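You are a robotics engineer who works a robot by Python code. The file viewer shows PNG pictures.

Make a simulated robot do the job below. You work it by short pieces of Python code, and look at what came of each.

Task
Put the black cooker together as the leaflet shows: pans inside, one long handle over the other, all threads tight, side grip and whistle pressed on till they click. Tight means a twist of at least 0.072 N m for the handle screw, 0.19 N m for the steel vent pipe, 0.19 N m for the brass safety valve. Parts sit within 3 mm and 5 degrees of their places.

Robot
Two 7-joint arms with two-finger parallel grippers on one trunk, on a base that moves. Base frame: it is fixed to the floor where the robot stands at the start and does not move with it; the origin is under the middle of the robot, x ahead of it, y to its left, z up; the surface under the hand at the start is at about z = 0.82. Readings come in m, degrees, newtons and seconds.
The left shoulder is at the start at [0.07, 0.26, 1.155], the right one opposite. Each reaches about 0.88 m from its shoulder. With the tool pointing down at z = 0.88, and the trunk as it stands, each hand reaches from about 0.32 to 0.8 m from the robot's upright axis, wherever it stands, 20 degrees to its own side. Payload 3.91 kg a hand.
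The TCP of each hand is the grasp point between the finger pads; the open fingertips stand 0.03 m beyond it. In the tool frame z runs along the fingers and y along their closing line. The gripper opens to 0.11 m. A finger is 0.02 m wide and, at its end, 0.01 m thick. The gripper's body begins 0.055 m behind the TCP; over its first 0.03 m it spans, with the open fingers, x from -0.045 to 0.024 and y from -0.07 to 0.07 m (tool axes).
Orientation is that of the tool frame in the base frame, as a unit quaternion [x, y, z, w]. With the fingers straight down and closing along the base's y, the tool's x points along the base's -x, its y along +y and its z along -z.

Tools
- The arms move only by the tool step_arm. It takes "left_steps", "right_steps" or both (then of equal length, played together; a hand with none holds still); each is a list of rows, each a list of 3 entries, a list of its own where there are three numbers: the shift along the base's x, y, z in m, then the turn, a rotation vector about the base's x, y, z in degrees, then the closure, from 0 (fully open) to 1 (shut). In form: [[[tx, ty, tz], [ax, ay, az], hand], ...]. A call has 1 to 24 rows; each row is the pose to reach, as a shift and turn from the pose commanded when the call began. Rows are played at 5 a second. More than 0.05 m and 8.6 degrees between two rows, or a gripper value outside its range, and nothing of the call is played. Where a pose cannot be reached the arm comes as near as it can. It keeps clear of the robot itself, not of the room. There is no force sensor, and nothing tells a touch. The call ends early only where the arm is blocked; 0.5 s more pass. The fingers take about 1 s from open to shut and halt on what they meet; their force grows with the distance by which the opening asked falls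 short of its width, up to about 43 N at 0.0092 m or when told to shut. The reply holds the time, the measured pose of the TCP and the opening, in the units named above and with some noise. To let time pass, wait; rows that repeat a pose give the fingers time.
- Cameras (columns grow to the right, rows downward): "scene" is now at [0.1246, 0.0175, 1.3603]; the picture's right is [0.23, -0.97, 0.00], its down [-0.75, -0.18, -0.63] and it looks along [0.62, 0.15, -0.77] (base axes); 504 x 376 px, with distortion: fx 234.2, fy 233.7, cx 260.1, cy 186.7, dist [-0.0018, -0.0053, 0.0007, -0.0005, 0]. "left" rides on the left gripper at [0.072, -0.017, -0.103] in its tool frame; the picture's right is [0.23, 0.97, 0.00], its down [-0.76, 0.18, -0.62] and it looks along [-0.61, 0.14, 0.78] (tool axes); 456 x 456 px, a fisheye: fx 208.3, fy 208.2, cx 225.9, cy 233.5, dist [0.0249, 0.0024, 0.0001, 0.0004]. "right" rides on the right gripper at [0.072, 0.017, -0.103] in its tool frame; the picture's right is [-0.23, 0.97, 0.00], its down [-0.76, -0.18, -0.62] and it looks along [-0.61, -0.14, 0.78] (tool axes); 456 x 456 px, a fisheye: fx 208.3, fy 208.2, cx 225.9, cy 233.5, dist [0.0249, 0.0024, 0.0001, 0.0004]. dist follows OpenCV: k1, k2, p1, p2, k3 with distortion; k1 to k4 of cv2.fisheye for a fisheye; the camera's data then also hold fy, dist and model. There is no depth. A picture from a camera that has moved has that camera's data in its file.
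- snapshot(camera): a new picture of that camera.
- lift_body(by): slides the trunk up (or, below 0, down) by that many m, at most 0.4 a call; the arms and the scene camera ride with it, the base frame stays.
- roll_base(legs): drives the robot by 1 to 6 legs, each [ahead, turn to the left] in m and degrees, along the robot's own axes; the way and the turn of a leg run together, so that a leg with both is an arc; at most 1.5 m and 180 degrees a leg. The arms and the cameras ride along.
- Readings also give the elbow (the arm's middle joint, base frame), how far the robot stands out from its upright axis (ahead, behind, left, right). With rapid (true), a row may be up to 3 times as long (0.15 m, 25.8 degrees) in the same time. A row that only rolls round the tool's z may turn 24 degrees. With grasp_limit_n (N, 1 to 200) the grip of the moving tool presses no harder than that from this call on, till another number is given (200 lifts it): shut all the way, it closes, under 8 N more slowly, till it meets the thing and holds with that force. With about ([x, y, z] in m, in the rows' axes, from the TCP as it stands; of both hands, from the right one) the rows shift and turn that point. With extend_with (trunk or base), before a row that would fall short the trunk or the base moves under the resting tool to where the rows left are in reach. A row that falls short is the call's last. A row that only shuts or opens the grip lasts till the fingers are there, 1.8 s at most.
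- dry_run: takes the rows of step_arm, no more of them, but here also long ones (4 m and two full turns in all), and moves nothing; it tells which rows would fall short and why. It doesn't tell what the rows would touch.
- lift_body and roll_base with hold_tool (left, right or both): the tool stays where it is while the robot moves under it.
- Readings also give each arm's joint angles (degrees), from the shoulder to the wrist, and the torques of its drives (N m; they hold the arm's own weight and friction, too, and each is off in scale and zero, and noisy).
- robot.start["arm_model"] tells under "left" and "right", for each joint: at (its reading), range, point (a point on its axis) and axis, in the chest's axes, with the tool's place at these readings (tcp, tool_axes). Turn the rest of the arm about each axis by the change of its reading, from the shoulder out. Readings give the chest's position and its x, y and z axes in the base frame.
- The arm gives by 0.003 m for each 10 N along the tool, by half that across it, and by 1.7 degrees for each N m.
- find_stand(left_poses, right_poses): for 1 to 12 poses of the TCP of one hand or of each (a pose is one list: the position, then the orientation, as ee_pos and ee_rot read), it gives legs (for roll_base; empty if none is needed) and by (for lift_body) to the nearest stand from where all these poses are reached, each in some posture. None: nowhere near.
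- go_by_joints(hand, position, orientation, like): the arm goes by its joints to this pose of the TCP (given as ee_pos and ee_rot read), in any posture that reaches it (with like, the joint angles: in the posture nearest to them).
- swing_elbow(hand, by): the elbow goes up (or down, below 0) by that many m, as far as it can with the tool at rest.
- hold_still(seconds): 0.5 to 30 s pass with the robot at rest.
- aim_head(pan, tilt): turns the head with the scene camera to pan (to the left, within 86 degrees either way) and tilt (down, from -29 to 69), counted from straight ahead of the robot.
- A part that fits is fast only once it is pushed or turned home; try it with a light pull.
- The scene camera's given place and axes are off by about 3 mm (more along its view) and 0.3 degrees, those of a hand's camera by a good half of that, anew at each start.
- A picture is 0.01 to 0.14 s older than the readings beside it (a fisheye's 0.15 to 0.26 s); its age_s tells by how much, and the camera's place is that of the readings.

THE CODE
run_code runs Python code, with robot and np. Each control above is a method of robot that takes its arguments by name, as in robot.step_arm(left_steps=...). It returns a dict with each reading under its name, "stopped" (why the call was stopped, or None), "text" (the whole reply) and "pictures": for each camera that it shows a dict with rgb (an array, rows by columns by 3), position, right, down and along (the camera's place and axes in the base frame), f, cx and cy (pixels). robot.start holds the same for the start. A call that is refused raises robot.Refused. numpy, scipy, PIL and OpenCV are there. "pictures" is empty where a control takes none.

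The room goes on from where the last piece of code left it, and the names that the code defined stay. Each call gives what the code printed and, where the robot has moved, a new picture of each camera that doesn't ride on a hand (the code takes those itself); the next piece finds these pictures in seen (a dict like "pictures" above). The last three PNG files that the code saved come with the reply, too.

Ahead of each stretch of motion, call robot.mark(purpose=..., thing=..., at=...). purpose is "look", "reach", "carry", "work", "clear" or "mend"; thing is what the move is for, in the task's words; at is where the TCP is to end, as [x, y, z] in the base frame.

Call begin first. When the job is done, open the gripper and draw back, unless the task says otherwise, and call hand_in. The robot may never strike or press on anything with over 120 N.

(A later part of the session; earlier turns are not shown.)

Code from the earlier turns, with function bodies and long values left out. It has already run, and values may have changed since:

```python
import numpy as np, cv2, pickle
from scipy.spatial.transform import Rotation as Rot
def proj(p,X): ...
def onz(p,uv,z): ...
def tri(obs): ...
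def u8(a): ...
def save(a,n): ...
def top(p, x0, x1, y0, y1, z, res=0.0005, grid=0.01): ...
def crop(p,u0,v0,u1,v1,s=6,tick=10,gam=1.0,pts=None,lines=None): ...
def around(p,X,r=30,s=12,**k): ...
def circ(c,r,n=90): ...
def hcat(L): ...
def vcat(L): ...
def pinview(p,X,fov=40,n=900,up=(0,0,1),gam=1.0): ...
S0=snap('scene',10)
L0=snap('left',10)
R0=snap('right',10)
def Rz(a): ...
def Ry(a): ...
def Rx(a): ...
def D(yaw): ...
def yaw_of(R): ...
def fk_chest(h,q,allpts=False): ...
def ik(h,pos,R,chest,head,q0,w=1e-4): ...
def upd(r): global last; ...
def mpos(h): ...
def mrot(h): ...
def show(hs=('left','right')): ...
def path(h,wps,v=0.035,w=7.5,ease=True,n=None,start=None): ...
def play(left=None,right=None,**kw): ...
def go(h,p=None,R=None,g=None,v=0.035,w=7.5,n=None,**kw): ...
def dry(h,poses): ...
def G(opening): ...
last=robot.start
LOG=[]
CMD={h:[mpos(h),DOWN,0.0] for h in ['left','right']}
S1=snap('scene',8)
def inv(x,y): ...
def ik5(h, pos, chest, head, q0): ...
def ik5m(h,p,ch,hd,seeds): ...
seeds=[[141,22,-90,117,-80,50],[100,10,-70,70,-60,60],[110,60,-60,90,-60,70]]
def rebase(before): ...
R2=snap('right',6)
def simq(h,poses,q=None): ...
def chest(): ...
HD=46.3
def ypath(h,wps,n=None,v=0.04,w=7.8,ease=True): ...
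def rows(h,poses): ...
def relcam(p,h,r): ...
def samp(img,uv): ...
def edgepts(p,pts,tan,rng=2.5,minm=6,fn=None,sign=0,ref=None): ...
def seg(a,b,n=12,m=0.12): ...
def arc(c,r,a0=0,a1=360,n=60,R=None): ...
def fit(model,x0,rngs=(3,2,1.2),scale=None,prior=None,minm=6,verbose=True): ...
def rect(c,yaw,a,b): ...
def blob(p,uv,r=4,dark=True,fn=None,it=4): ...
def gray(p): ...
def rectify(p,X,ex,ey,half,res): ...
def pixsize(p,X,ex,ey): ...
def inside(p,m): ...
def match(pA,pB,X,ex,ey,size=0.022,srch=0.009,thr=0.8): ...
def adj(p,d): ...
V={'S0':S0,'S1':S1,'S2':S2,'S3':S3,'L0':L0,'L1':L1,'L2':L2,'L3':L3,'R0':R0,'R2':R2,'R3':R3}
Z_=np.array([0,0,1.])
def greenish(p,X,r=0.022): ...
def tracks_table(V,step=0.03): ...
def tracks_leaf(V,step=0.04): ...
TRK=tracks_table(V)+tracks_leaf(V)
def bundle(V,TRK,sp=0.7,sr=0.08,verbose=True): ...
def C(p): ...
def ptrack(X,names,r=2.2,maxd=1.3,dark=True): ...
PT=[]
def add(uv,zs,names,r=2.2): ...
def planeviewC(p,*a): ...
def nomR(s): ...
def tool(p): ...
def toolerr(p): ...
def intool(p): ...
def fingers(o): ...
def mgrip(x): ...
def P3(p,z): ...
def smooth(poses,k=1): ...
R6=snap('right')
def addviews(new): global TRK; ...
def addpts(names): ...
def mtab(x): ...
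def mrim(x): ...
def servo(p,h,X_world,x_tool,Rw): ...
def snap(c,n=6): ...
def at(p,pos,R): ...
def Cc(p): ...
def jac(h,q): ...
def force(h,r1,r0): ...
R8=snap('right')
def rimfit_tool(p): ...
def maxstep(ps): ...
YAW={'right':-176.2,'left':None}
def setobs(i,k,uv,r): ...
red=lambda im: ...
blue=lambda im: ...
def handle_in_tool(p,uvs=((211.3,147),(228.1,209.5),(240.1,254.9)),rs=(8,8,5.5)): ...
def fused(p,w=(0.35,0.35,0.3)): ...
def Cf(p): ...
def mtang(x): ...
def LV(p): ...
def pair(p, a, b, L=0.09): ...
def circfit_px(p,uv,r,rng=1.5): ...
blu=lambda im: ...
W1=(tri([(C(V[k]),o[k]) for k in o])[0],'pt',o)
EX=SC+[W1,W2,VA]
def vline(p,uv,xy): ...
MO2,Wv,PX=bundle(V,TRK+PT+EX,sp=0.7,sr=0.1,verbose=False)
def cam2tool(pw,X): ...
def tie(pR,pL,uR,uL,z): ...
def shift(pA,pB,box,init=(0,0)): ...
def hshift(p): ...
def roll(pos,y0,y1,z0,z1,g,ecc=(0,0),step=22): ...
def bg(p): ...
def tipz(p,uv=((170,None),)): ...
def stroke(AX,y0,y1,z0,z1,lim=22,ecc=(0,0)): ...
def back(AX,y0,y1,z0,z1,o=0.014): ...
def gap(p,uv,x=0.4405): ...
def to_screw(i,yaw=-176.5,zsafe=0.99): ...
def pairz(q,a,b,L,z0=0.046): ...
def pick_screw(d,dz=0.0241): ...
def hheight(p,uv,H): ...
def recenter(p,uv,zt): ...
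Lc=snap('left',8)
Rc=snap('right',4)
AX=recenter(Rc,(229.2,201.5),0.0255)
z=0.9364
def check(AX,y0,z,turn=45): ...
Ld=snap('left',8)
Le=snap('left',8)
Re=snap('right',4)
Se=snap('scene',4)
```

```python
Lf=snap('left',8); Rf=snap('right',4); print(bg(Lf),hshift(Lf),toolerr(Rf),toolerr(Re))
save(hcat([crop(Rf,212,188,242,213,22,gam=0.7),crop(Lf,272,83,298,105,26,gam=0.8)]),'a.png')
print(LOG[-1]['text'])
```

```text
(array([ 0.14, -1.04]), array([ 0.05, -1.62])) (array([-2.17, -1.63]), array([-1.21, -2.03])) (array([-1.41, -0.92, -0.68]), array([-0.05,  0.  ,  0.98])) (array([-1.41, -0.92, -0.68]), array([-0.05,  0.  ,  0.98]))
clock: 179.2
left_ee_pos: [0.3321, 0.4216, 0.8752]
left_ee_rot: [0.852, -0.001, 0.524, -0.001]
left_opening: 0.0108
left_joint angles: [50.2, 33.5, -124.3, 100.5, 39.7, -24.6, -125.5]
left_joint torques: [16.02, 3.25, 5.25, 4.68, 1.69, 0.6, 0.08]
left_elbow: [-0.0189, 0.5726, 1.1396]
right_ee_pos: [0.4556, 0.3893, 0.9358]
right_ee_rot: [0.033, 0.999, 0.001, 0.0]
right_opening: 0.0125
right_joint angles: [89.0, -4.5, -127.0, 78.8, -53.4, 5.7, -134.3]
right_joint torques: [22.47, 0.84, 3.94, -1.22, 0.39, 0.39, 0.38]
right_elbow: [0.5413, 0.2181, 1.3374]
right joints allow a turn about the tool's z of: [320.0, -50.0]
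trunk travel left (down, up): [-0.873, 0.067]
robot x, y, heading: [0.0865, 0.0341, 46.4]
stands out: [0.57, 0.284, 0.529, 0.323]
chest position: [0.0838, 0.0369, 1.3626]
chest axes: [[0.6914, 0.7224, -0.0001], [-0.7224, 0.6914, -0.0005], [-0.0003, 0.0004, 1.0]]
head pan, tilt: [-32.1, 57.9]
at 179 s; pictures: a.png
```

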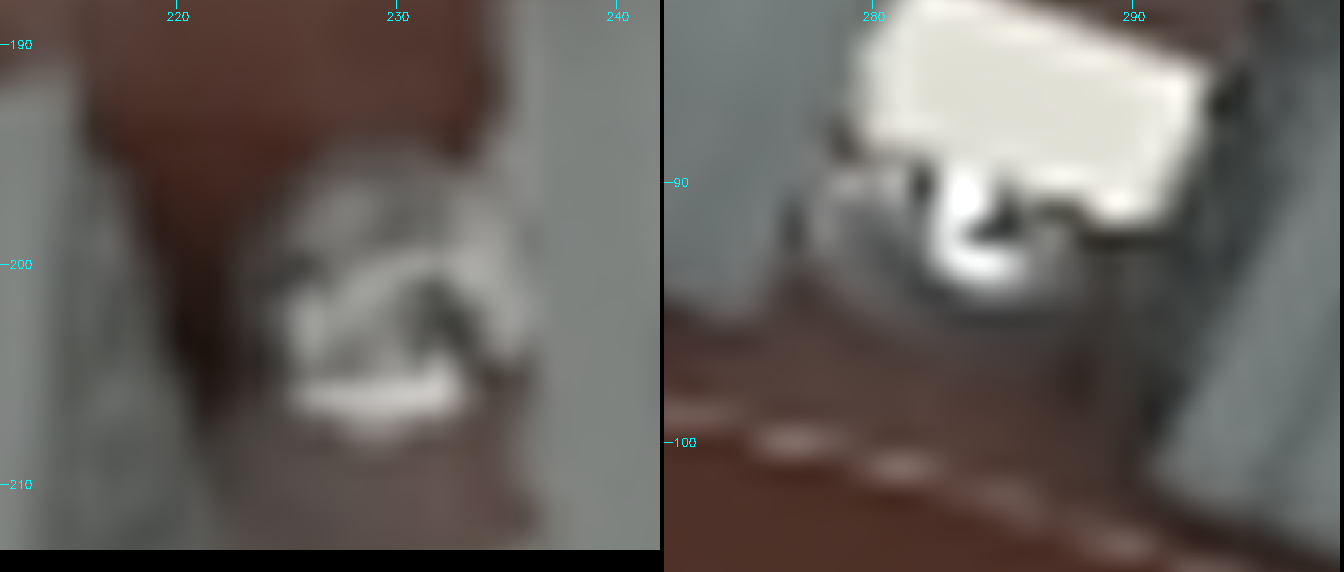

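```python
AX=recenter(Rf,(229.3,201.6),0.0255)
z=0.9364
play(right=[(P3(AX,z),D(-5),G(0.012)),(P3(AX,z),D(-5),1.0),(P3(AX,z),D(-5),1.0),(P3(AX,z),D(-6.5),1.0)],grasp_limit_n=200)
print('small',mpos('right'),last['right_opening'],last['right_joint torques'],yaw_of(mrot('right'))); Lg=snap('left',8)
play(right=[(P3(AX,z),D(y),1.0) for y in (-10,-17,-24,-28,-29.5,-30)]); YAW['right']=-30
print('twist',mpos('right'),last['right_opening'],last['right_joint torques'],yaw_of(mrot('right'))); Lh=snap('left',8); print(hshift(Lg),hshift(Lh))
save(hcat([crop(p,274,84,296,104,22,gam=0.8) for p in (Lf,Lg,Lh)]),'a.png')
```

```text
off [-0.19  1.07 25.5 ]
small [0.4564 0.3901 0.9363] 0.0081 [23.69, 1.43, 5.69, -2.03, 0.25, -0.12, 0.35] -5.27287789596614
twist [0.4569 0.3902 0.9364] 0.0075 [22.59, 0.75, 6.62, -1.79, 0.57, -0.05, 0.33] -29.07291826541341
(array([-2.37,  0.39]), array([-2.16, -0.21])) (array([-2.24, -0.62]), array([-2.71, -1.  ]))
at 182 s; pictures: scene, a.png
```

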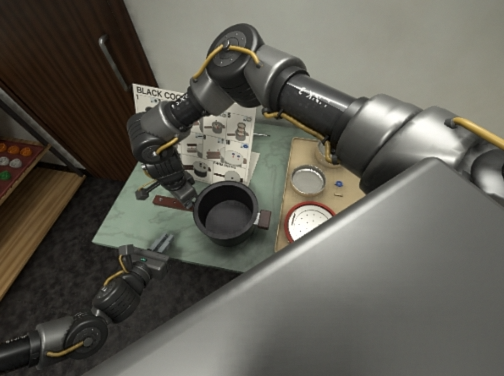

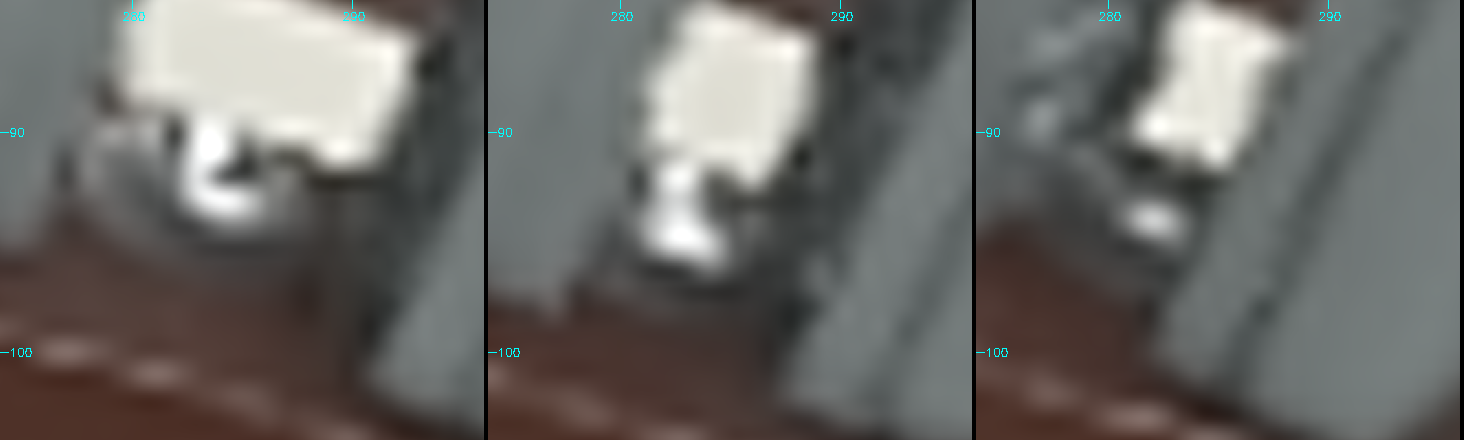

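```python
play(right=[(P3(AX,z),D(y),1.0) for y in (-36,-50,-68,-82,-88,-89.5,-90)]); YAW['right']=-90
print('twist',mpos('right'),last['right_opening'],last['right_joint torques'],yaw_of(mrot('right')))
errs=[(yaw_of(Rot.from_quat(r['right_ee_rot']))) for r in LOG[-3:]]; print(errs)
X=[0.512,-0.008,0.87]
save(hcat([pinview(C(L0),X,32,700),pinview(C(S1),X,26,700)]),'a.png')
save(hcat([pinview(C(R2),X,22,700),pinview(C(R6),X,55,700)]),'b.png')
save(hcat([pinview(C(R0),X,28,700),pinview(C(R8),[0.512,0.04,0.85],65,700)]),'c.png')
```

```text
twist [0.4581 0.3904 0.9364] 0.0077 [21.1, -0.4, 6.0, -0.86, 0.27, 0.06, 0.39] -88.86501562132055
[np.float64(-5.27287789596614), np.float64(-29.07291826541341), np.float64(-88.86501562132055)]
at 183 s; pictures: scene, a.png, b.png, c.png
```

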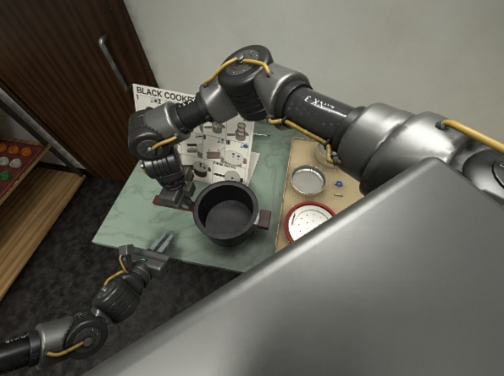

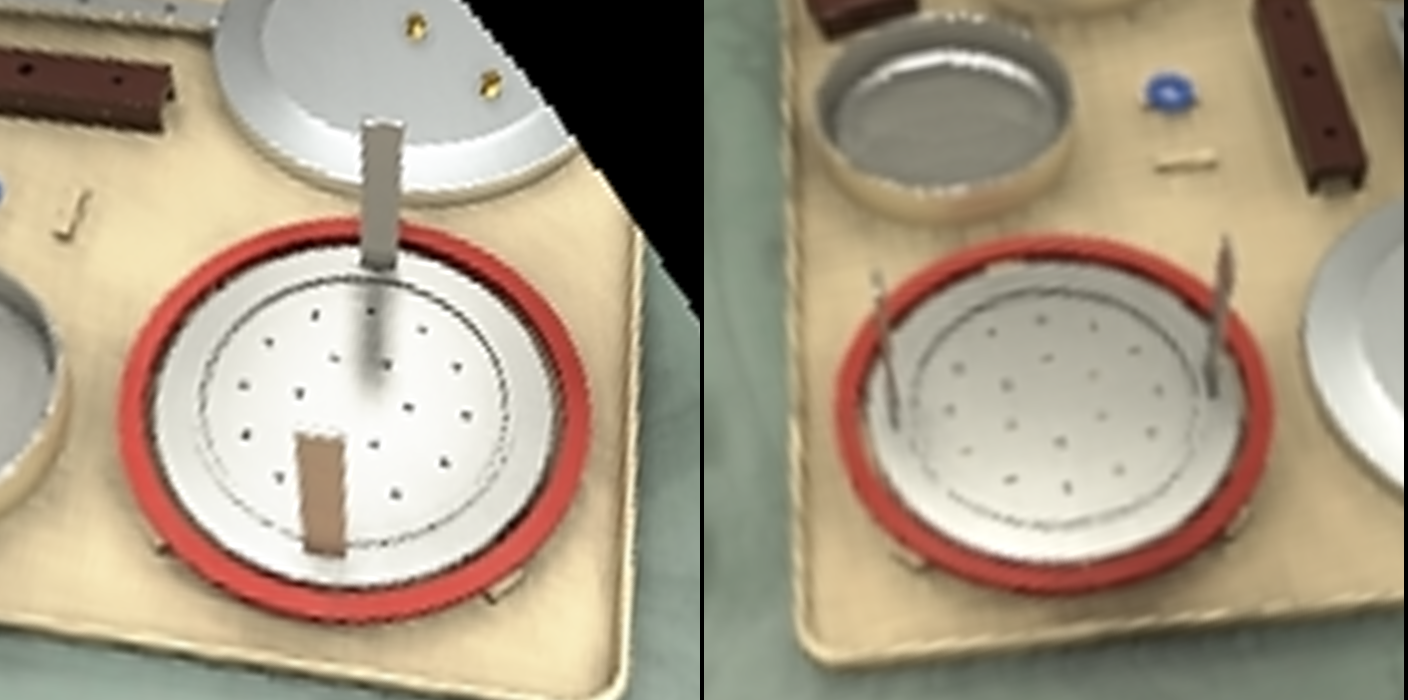

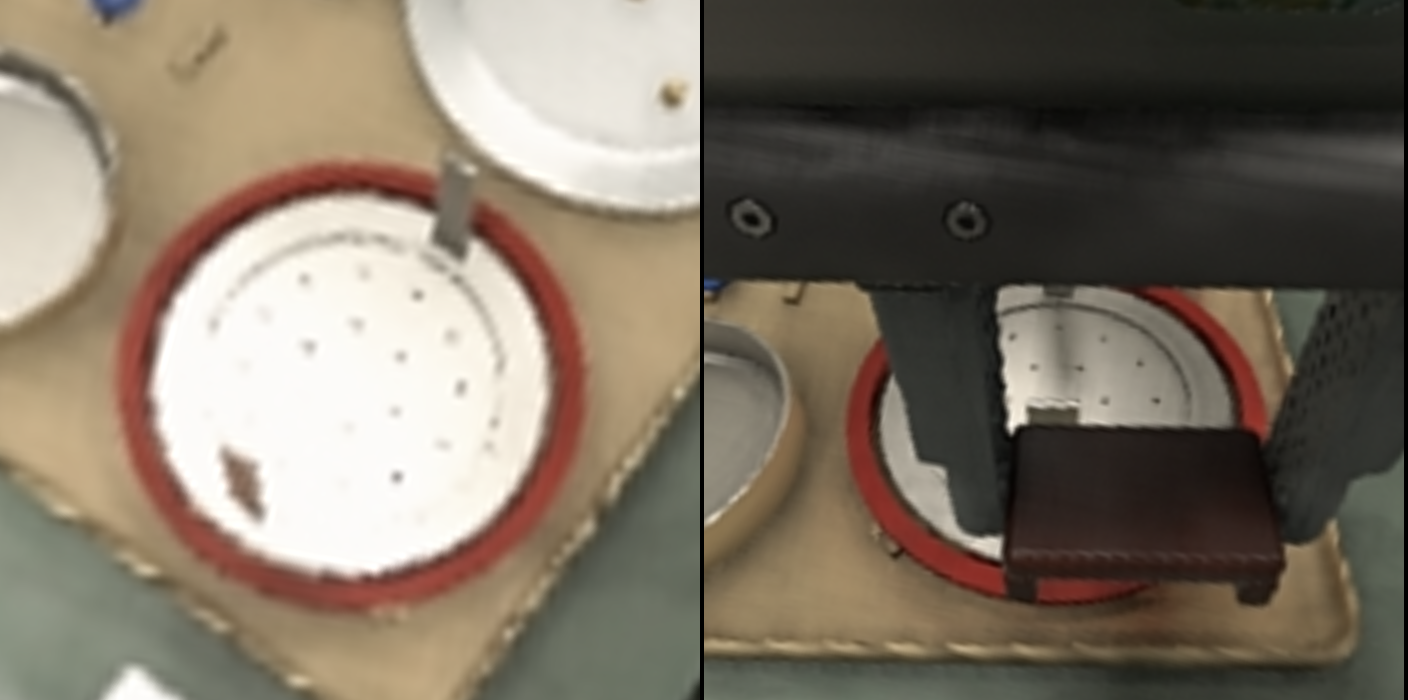

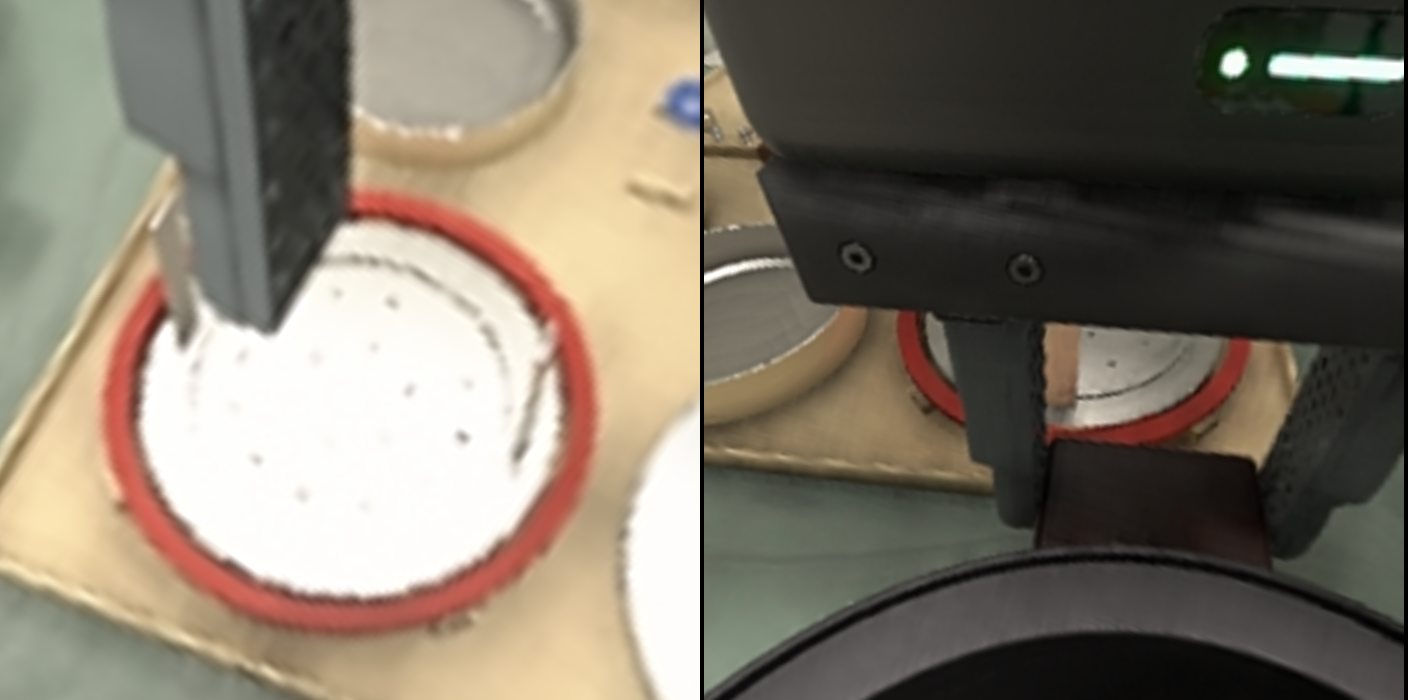

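```python
CMD['right'][1]=Rz(1.0)*CMD['right'][1]; YAW['right']=-89
def pv2px(p,X,fov,n,uv):
    a=np.array(X)-p['position']; a/=np.linalg.norm(a); r=np.cross(a,Z_); r/=np.linalg.norm(r); d=np.cross(a,r); t=np.tan(np.radians(fov/2))
    return proj(p,p['position']+a+(2*t*uv[0]/n-t)*r+(2*t*uv[1]/n-t)*d)
X=[0.512,-0.008,0.87]; W=Wv
def ob(k,fov,uv): return (W[k],pv2px(C(V[k]),X,fov,700,uv))
print('-y top',tri([ob('L0',32,(383,121)),ob('R2',22,(461,160)),ob('S1',26,(523,247))]))
print('-y foot',tri([ob('L0',32,(378,266)),ob('R2',22,(452,254)),ob('S1',26,(507,388))]))
print('+y top',tri([ob('L0',32,(320,433)),ob('R2',22,(238,452)),ob('R0',28,(165,205)),ob('R6',55,(350,404))]))
print('+y foot',tri([ob('L0',32,(326,554)),ob('R2',22,(252,513)),ob('S1',26,(188,417))]))
rf=dict(fn=red)
xg=fit(lambda x:[(W[k],)+arc(x[:3],x[3],n=72)+(rf,) for k in ('L0','R0','R2')],[0.511,-0.007,0.836,0.092],rngs=(3,2,1.5)); print('ring outer',xg)
xp=fit(lambda x:[(W[k],)+arc(x[:3],x[3],n=72) for k in ('L0','R0','R2')],[0.511,-0.007,0.836,0.077],rngs=(2,1.5,1.5),minm=20); print('plate',xp)
xb=fit(lambda x:[(W['L0'],)+arc([x[0],x[1],0.826],x[2],n=72)],[0.463,0.2644,0.079],rngs=(4,2,1.5)); print('floor',xb)
save(hcat([around(W['R6'],[0.51,0.0,0.836],75,5,lines=[circ(xg[:3],xg[3]),circ(xp[:3],xp[3])]),around(W['L0'],[0.51,0.0,0.836],50,7.5,lines=[circ(xg[:3],xg[3]),circ(xp[:3],xp[3])])]),'a.png')
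save(hcat([crop(S0,370,20,470,160,6),crop(Le,255,0,365,115,7)]),'b.png')
```

```text
-y top (array([ 0.5153229 , -0.07490445,  0.92441599]), [0.04, 0.05, 0.07])
-y foot (array([ 0.51464136, -0.07590081,  0.83539536]), [0.74, 0.39, 0.18])
+y top (array([0.50706003, 0.06035334, 0.92366817]), [0.15, 0.44, 0.61, 0.14])
+y foot (array([0.50587452, 0.06114963, 0.83774305]), [0.37, 0.18, 0.15])
60/72:0.06~0.73 56/72:0.01~0.66 62/72:0.01~0.64
ring outer [ 0.50721481 -0.00531003  0.83337725  0.08877053]
70/72:-0.10~0.13 61/72:0.10~0.22 70/72:-0.00~0.21
plate [ 0.51151232 -0.00744698  0.83613162  0.07933446]
72/72:-0.01~0.13
floor [0.4630527  0.26458647 0.0806137 ]
at 183 s; pictures: a.png, b.png
```

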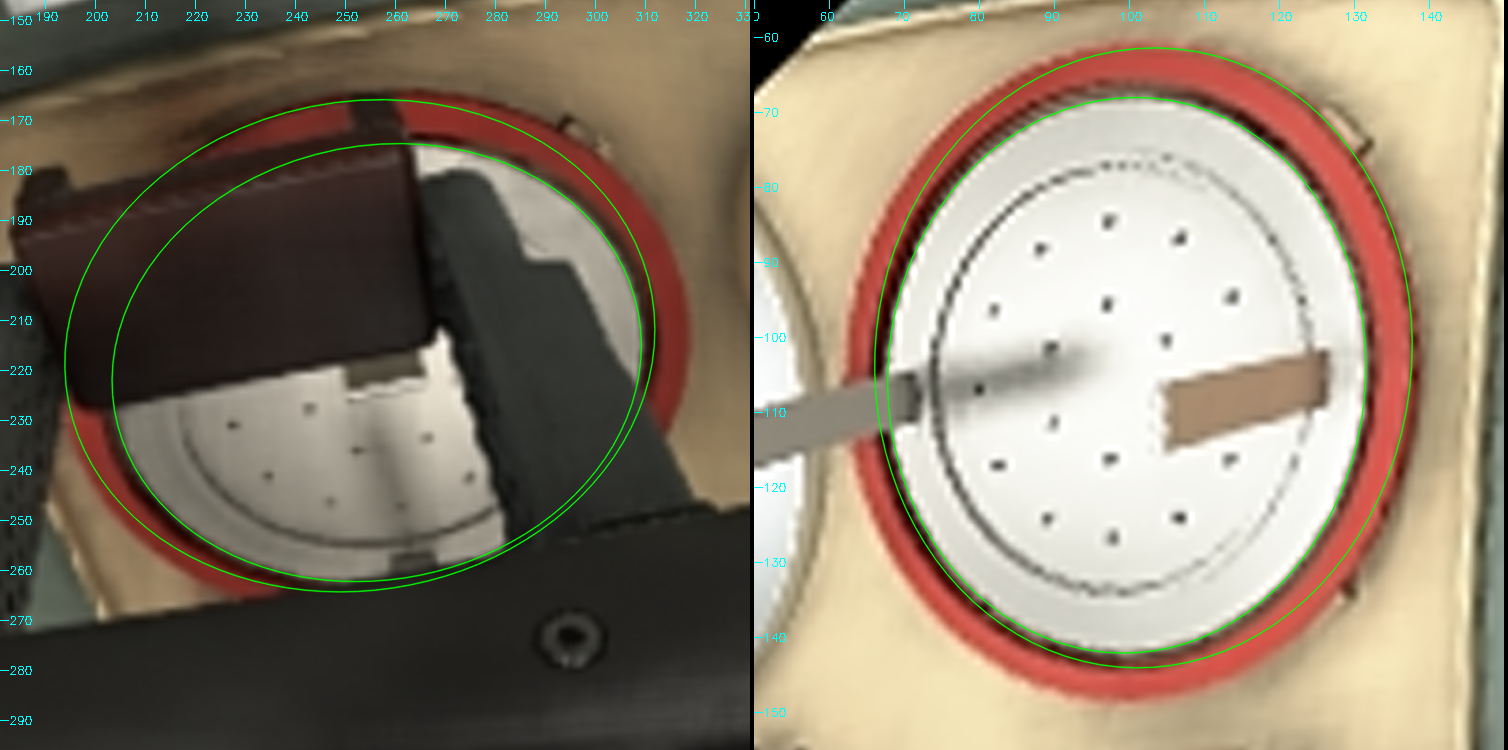

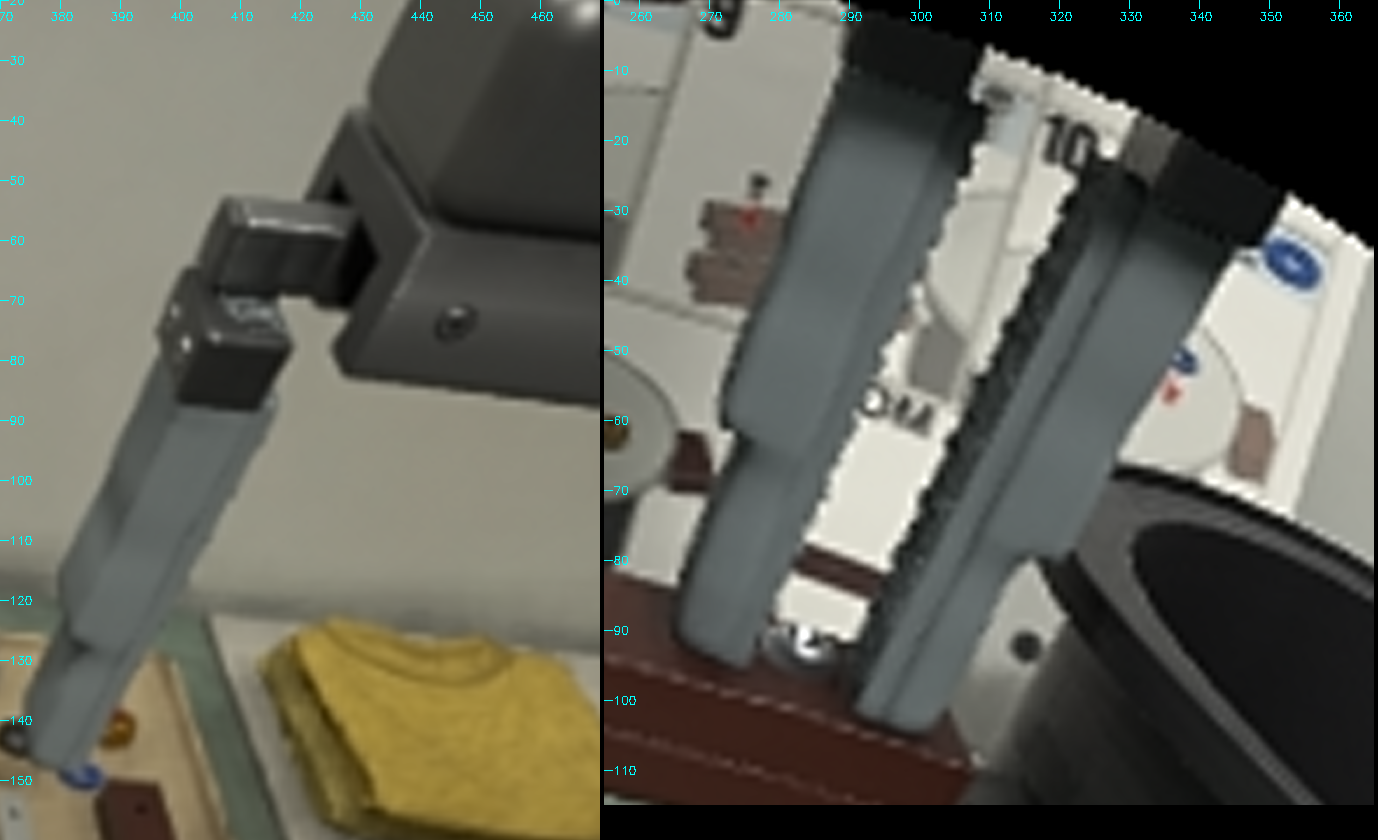

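```python
p0,R0_=CMD['right'][0].copy(),CMD['right'][1]
UP=np.array([0.5151,-0.0719,0.914])
pr0=[(p0,R0_,G(0.013))]
pr=pr0+smooth(path('right',[(P3(p0,0.985),D(-89),G(0.014)),([0.475,0.28,1.01],D(-88),G(0.02)),(P3(UP+[0,0.04,0],1.005),D(-86.5),G(0.03)),(P3(UP+[0,0.001,0],0.972),D(-86.5),G(0.032))],start=pr0[-1],v=0.038))
print(len(pr),maxstep(pr)); t=dry('right',pr); print(t)
if 'short' not in t:
    robot.mark(purpose='reach',thing='trivet',at=[float(x) for x in UP])
    play(right=pr); YAW['right']=-86.5; show(['right'])
    R28=snap('right',8);L28=snap('left',8); print(toolerr(R28),hshift(L28))
    save(crop(R28,0,0,456,300,3,tick=20),'a.png'); save(crop(L28,140,55,330,135,7.5,gam=0.8),'b.png')
```

```text
17 (np.float64(0.036), 0.3)
right hand would fall short: row 13, 14, 15, 16, 17 (row 13: joint 3, 4 at its end (1 is at the shoulder); short by 0.008 m and 0.0 degrees; the last pose is in reach with the trunk moved by 0.05 m; with extend_with the robot looks for a place from which the rows are in reach)
at 183 s; pictures: scene
```

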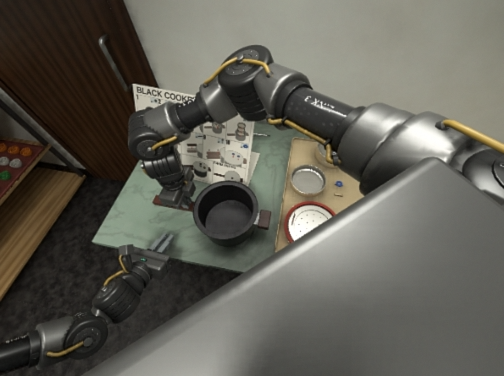

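```python
for p in ([0.507,0.057,0.914],[0.507,0.057,0.98],[0.507,0.057,1.04],[0.53,0.12,1.04],[0.47,0.17,1.04],[0.398,0.262,1.04],[0.398,0.262,0.914],[0.528,0.27,1.04],[0.515,-0.072,0.914],[0.55,-0.05,1.04]):
    sc,q=ik5m('right',p,chest(),HD,seeds); a,b=fk_chest('right',np.r_[q,0]); y=yaw_of(Rz(HD)*Rot.from_matrix(b)); y=y-360 if y>0 else y
    print(p,round(sc),q.round(0),'yaw %.0f..%.0f'%(y+172,y-172))
```

```text
[0.507, 0.057, 0.914] 14 [  74.   45. -118.  130.  -65.  -33.] yaw 28..-316
[0.507, 0.057, 0.98] 4 [  88.   44. -124.  140.  -66.  -27.] yaw 39..-305
[0.507, 0.057, 1.04] -8 [ 112.   34. -147.  144.  -47.  -19.] yaw 40..-304
[0.53, 0.12, 1.04] 9 [ 101.   38. -122.  135.  -66.  -11.] yaw 40..-304
[0.47, 0.17, 1.04] 9 [ 101.   23. -121.  135.  -64.  -11.] yaw 55..-289
[0.398, 0.262, 1.04] 22 [ 101.    5. -117.  122.  -62.   -4.] yaw 62..-282
[0.398, 0.262, 0.914] 20 [  81.    6. -119.  108.  -64.  -18.] yaw 48..-296
[0.528, 0.27, 1.04] 21 [ 100.   20. -119.  109.  -63.    1.] yaw 36..-308
[0.515, -0.072, 0.914] 8 [  53.   72. -102.  136.  -61.  -41.] yaw 3..-341
[0.55, -0.05, 1.04] -15 [ 117.   69. -147.  144.  -62.  -16.] yaw 14..-330
at 183 s; pictures: none, as the robot has not moved
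```

```python
UP=np.array([0.5073,0.0574,0.914])
pr=pr0+smooth(path('right',[(P3(p0,0.985),D(-89),G(0.014)),([0.48,0.27,1.005],D(-88),G(0.02)),([0.503,0.12,0.99],D(-86.5),G(0.03)),(P3(UP+[0,0.001,0],0.968),D(-86.5),G(0.032))],start=pr0[-1],v=0.036))
print(len(pr),maxstep(pr)); t=dry('right',pr); print(t)
if 'short' not in t:
    robot.mark(purpose='reach',thing='trivet',at=[float(x) for x in UP])
    play(right=pr); YAW['right']=-86.5; show(['right'])
    R28=snap('right',8);L28=snap('left',8); print(toolerr(R28),hshift(L28))
    save(crop(R28,0,0,456,300,3,tick=20),'a.png'); save(crop(L28,140,55,330,135,7.5,gam=0.8),'b.png')
```

```text
14 (np.float64(0.034), 0.3)
every row is in reach
right pos [0.5079 0.0575 0.9664] err(mm) [ 0.6 -0.9 -1.6] rerr [ 0.33 -0.15 -0.1 ] yaw -86.6 open 0.0316
   q [82.7, 45.3, -118.3, 138.6, -70.2, -28.5, -47.6] tq [15.68, 1.69, 4.47, 2.23, 0.1, 0.22, 0.28]
   t 187.1 stopped None chest [0.0858, 0.0369, 1.3598] base [0.0865, 0.0341, 46.4]
(array([-1.76, -1.56, -0.06]), array([ 0.17, -0.2 , -0.19])) (array([-2.41, -0.65]), array([-2.79, -1.13]))
at 187 s; pictures: scene, a.png, b.png
```

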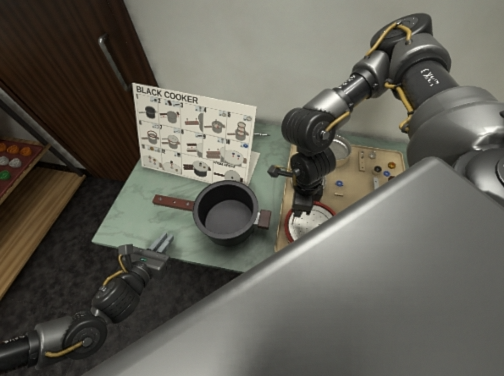

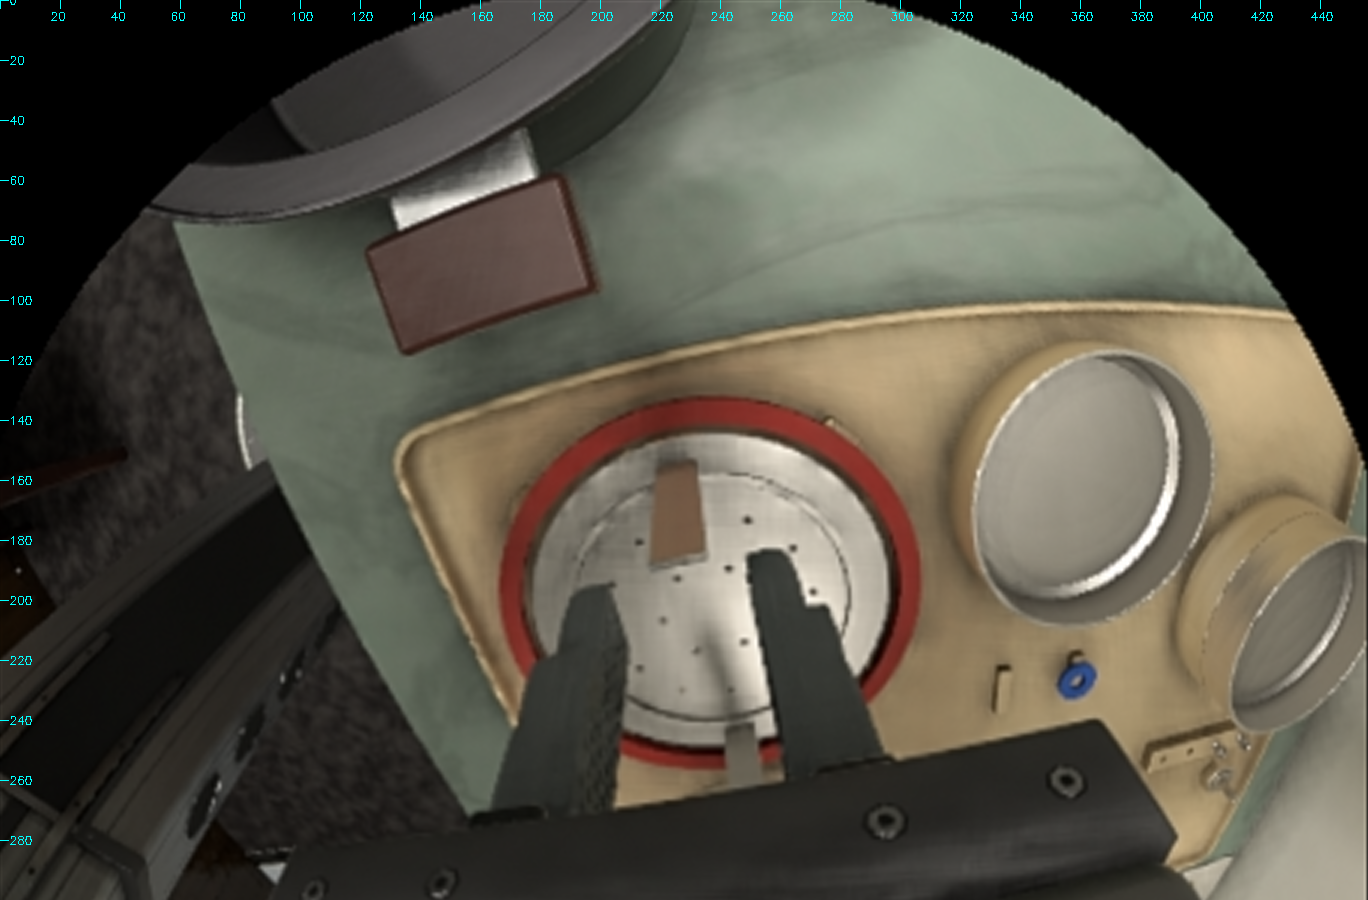

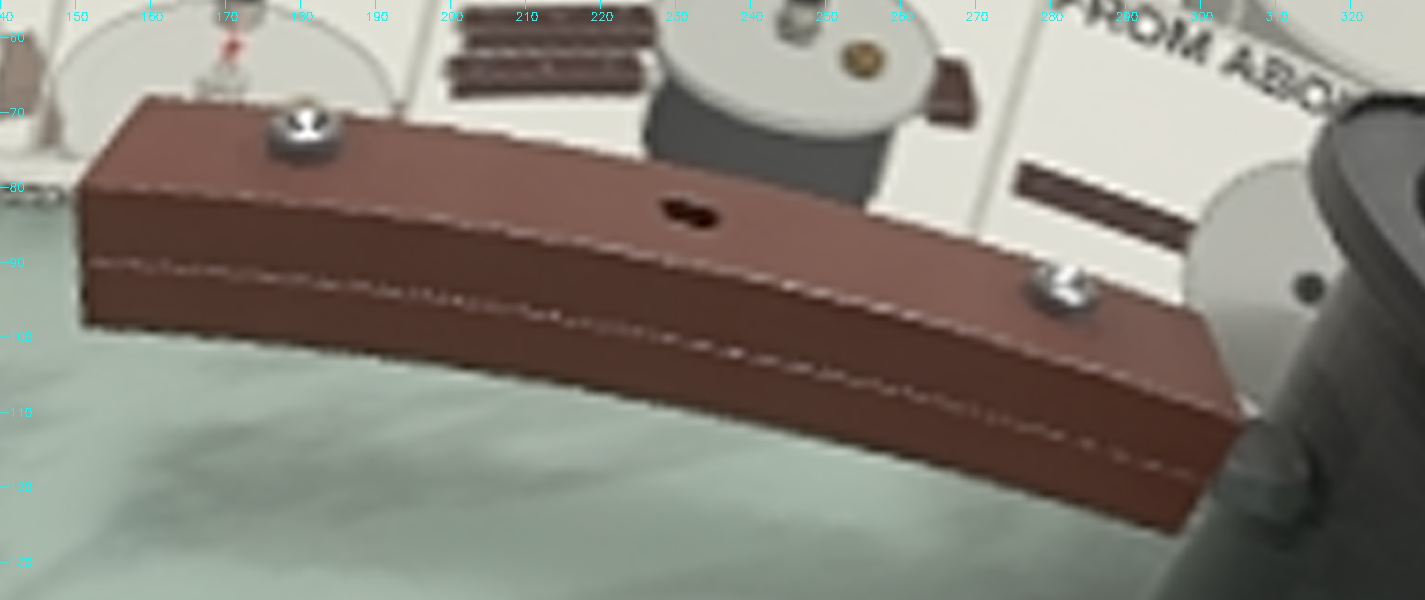

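```python
V['R28']=fused(R28); addviews({'R28':V['R28']}); addpts(['R28'])
W1[2]['R28']=blob(R28,(358.8,226.5),4.5,fn=blu)
MO2,Wv,PX=bundle(V,TRK+PT+EX,sp=0.7,sr=0.1,verbose=False); print(MO2['right'],[k for k in V],sum('R28' in t[2] for t in TRK+PT))
W=Wv; p=W['R28']; print((p['position']-Cc(R28)['position'])*1e3)
xp=fit(lambda x:[(W[k],)+arc(x[:3],x[3],n=72) for k in ('L0','R0','R2','R28')],[0.5115,-0.0074,0.836,0.079],rngs=(2,1.5,1.5),minm=15); print('plate',xp)
rn=dict(fn=red,sign=1,ref=[0.511,-0.007,0.836])
xg=fit(lambda x:[(W[k],)+arc(x[:3],x[3],n=72)+(rn,) for k in ('L0','R0','R2','R28','R6')],[0.511,-0.007,0.836,0.0935],rngs=(3,2,1.5)); print('ring outer',xg)
print('upright top',onz(p,[(216.7,189),(235.3,185.3)],0.924),cam2tool(p,onz(p,[(216.7,189),(235.3,185.3)],0.924).mean(0))*1e3)
save(crop(p,160,125,315,265,8,lines=[circ(xp[:3],xp[3]),circ(xg[:3],xg[3])]),'a.png')
save(crop(p,310,105,456,255,8),'b.png')
```

```text
[-1.39444792  0.76501287 -3.1959501  -0.06123104  0.09899546  0.27785789] ['S0', 'S1', 'S2', 'S3', 'L0', 'L1', 'L2', 'L3', 'R0', 'R2', 'R3', 'R4', 'R5', 'R6', 'L4', 'L5', 'R11', 'L11', 'S11', 'R12', 'R16', 'R28'] 10
[ 0.47684148 -1.73161354 -0.40668912]
71/72:-0.00~0.20 61/72:0.10~0.21 70/72:0.00~0.23 55/72:-0.00~0.18
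plate [ 0.51141505 -0.00752968  0.83621664  0.07928868]
71/72:0.00~0.14 61/72:0.01~0.11 71/72:-0.10~0.13 57/72:0.01~0.24 38/72:0.00~0.16
ring outer [ 0.51144367 -0.00742329  0.83884738  0.09365111]
upright top [[0.49979568 0.06005728 0.924     ]
 [0.51481561 0.06073268 0.924     ]] [ 3.29443638 -0.51846729 43.35093326]
at 187 s; pictures: a.png, b.png
```

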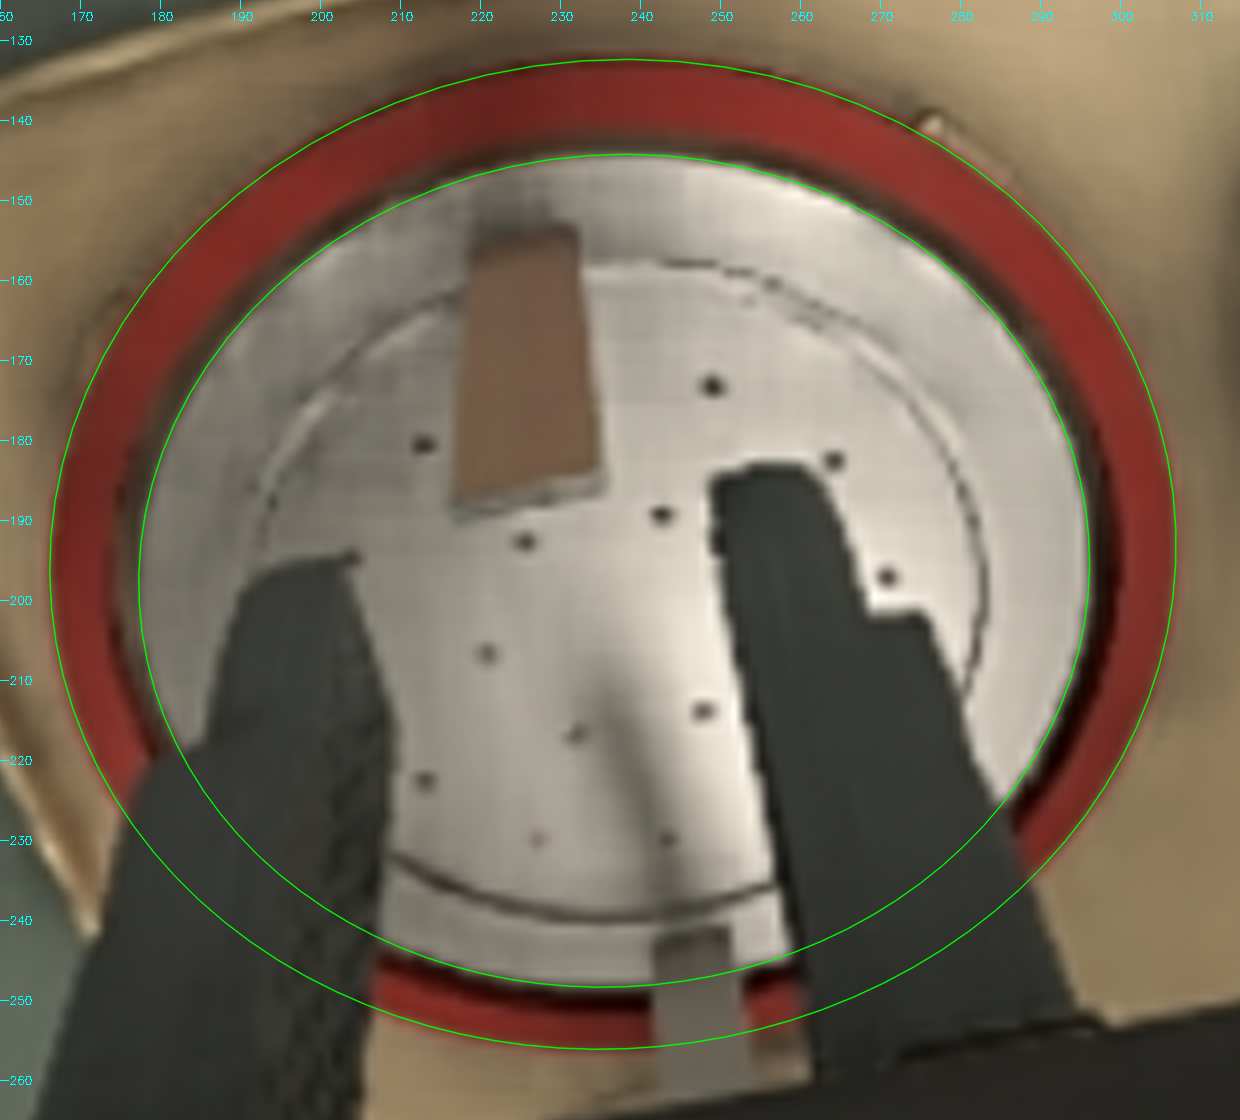

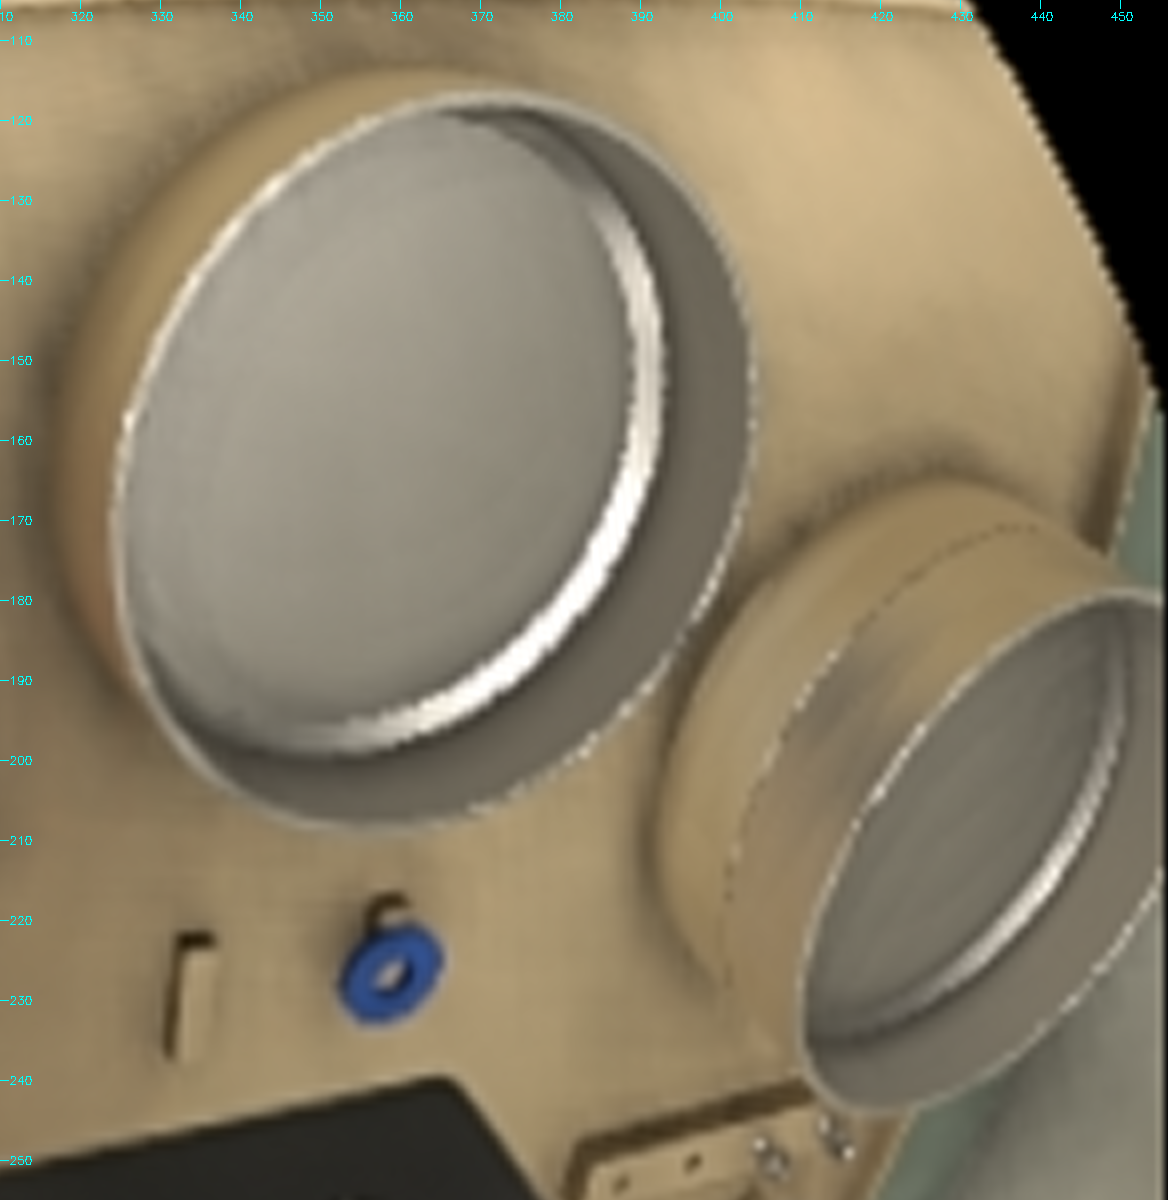

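```python
tp=CMD['right'][0]+[-0.0005,0,0]; Rn=D(-86.5)
pr=[(P3(tp,z),Rn,G(o)) for z,o in ((0.960,0.03),(0.946,0.028),(0.931,0.026),(0.919,0.024),(0.913,0.022))]+[(P3(tp,0.913),Rn,1.0)]*3
play(right=pr,grasp_limit_n=200); show(['right']); r0=last
R29=snap('right',6)
robot.mark(purpose='carry',thing='trivet',at=[0.53,0.27,0.913])
play(right=[(P3(tp,z),Rn,1.0) for z in (0.916,0.922,0.931,0.942,0.95)]); show(['right']); print(force('right',last,r0))
R30=snap('right',6)
def platefit(p,x0,rngs=(3,2,1.5),arcs=((0,360),),r=0.0793,**k):
    q=intool(p)
    def m(x):
        R=Rot.from_rotvec([x[3],x[4],0]); return [(q,)+arc(x[:3],r,a,b,int((b-a)/4),R) for a,b in arcs]
    return fit(m,x0,rngs=rngs,**k)
for p in (R29,R30):
    x=platefit(p,[-0.0635,0,0.077,0,0],minm=15); print((x[:3]*1e3).round(1),np.degrees(x[3:]).round(2))
save(hcat([crop(intool(p),120,130,350,290,3.2,lines=[arc(x[:3],0.0793,0,361,90,Rot.from_rotvec([x[3],x[4],0]))[0]]) for p in (R29,R30)]),'a.png')
```

```text
right pos [0.5068 0.0582 0.9115] err(mm) [ 0.  -0.2 -1.5] rerr [ 0.16  0.   -0.1 ] yaw -86.6 open 0.0155
   q [74.6, 44.9, -119.5, 129.5, -63.4, -33.5, -57.7] tq [15.34, 2.49, 4.28, 3.06, 0.02, 0.16, 0.28]
   t 189.3 stopped None chest [0.0846, 0.0369, 1.3617] base [0.0865, 0.0341, 46.4]
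right pos [0.5086 0.0572 0.9498] err(mm) [ 1.8 -1.2 -0.2] rerr [ 0.33 -0.15 -0.1 ] yaw -86.6 open 0.0155
   q [79.8, 45.4, -118.7, 135.5, -68.0, -30.4, -51.2] tq [15.46, 2.78, 4.54, 2.9, 0.14, 0.16, 0.23]
   t 190.7 stopped None chest [0.0846, 0.0369, 1.3616] base [0.0865, 0.0341, 46.4]
[0.1 0.3 0.1]
57/90:0.00~0.28
[-65.8  -0.   77.2] [ 0.03 -0.6 ]
49/90:-0.01~0.26
[-65.8  -0.1  77.6] [0.12 0.64]
at 191 s; pictures: scene, a.png
```

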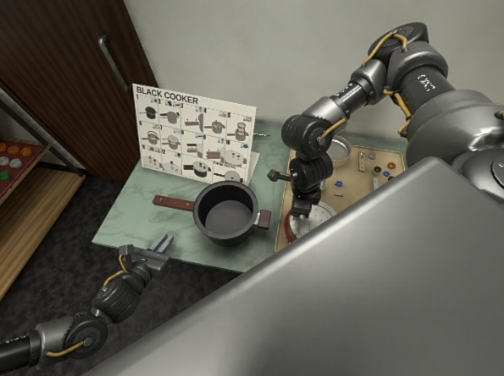

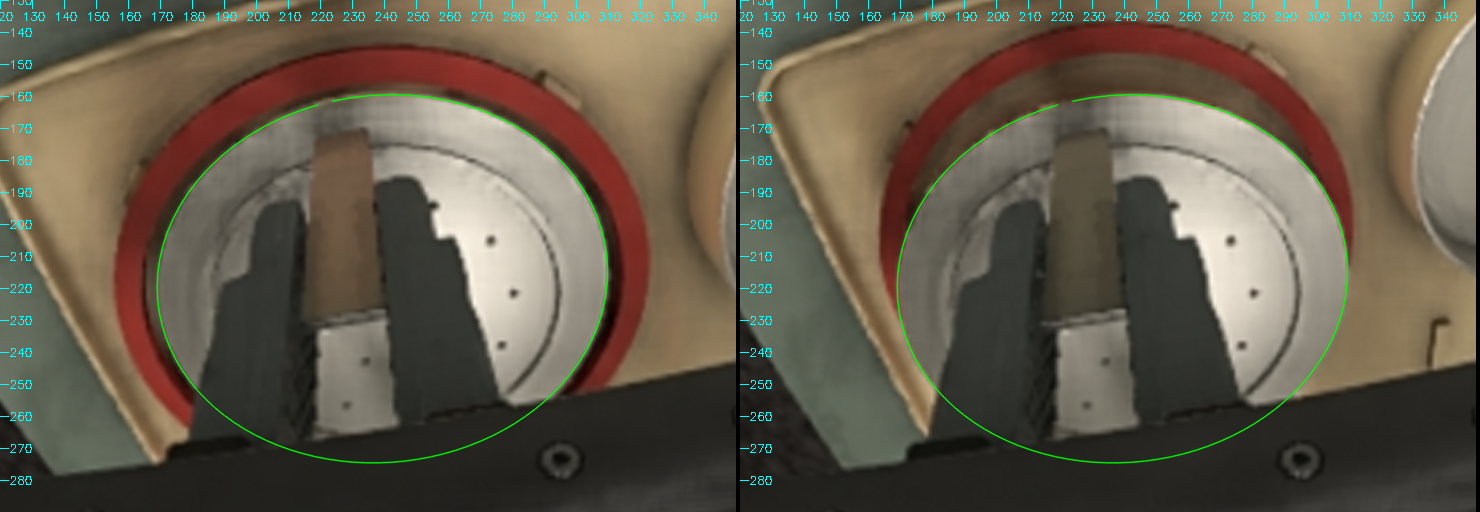

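```python
pr,yr=ypath('right',[([0.54,0.08,0.995],-90,None),([0.562,0.13,1.04],-110,None),([0.53,0.2708,1.04],-174,None),([0.53,0.2708,1.031],-176.7,None)],v=0.03,w=6.5)
pr=smooth(pr); print(len(pr),maxstep(pr)); t=dry('right',pr); print(t)
if 'short' not in t:
    play(right=pr); YAW['right']=yr; show(['right'])
    R31=snap('right',8);L31=snap('left',4); print(toolerr(R31))
    xt31=platefit(R31,[-0.0655,0,0.077,0,0],minm=15); print((xt31[:3]*1e3).round(1),np.degrees(xt31[3:]).round(2))
    save(crop(R31,110,90,370,290,5,gam=0.7),'a.png'); save(crop(L31,230,0,456,200,4),'b.png')
```

```text
17 (np.float64(0.026), 6.4)
every row is in reach
right pos [0.531  0.2695 1.0306] err(mm) [ 1.  -1.3 -0.4] rerr [-0.11 -0.23 -0.21] yaw -176.9 open 0.0155
   q [93.3, 22.0, -110.2, 107.3, -71.2, -2.8, 37.5] tq [21.79, 0.38, 7.59, -0.25, 0.14, 0.16, 0.22]
   t 194.8 stopped None chest [0.0842, 0.0346, 1.3643] base [0.0865, 0.0341, 46.4]
(array([ 1.99, -0.08,  0.21]), array([-0.17, -0.27, -0.24]))
60/90:0.01~0.21
[-65.7   0.   76.7] [ 0.09 -0.01]
at 195 s; pictures: scene, a.png, b.png
```

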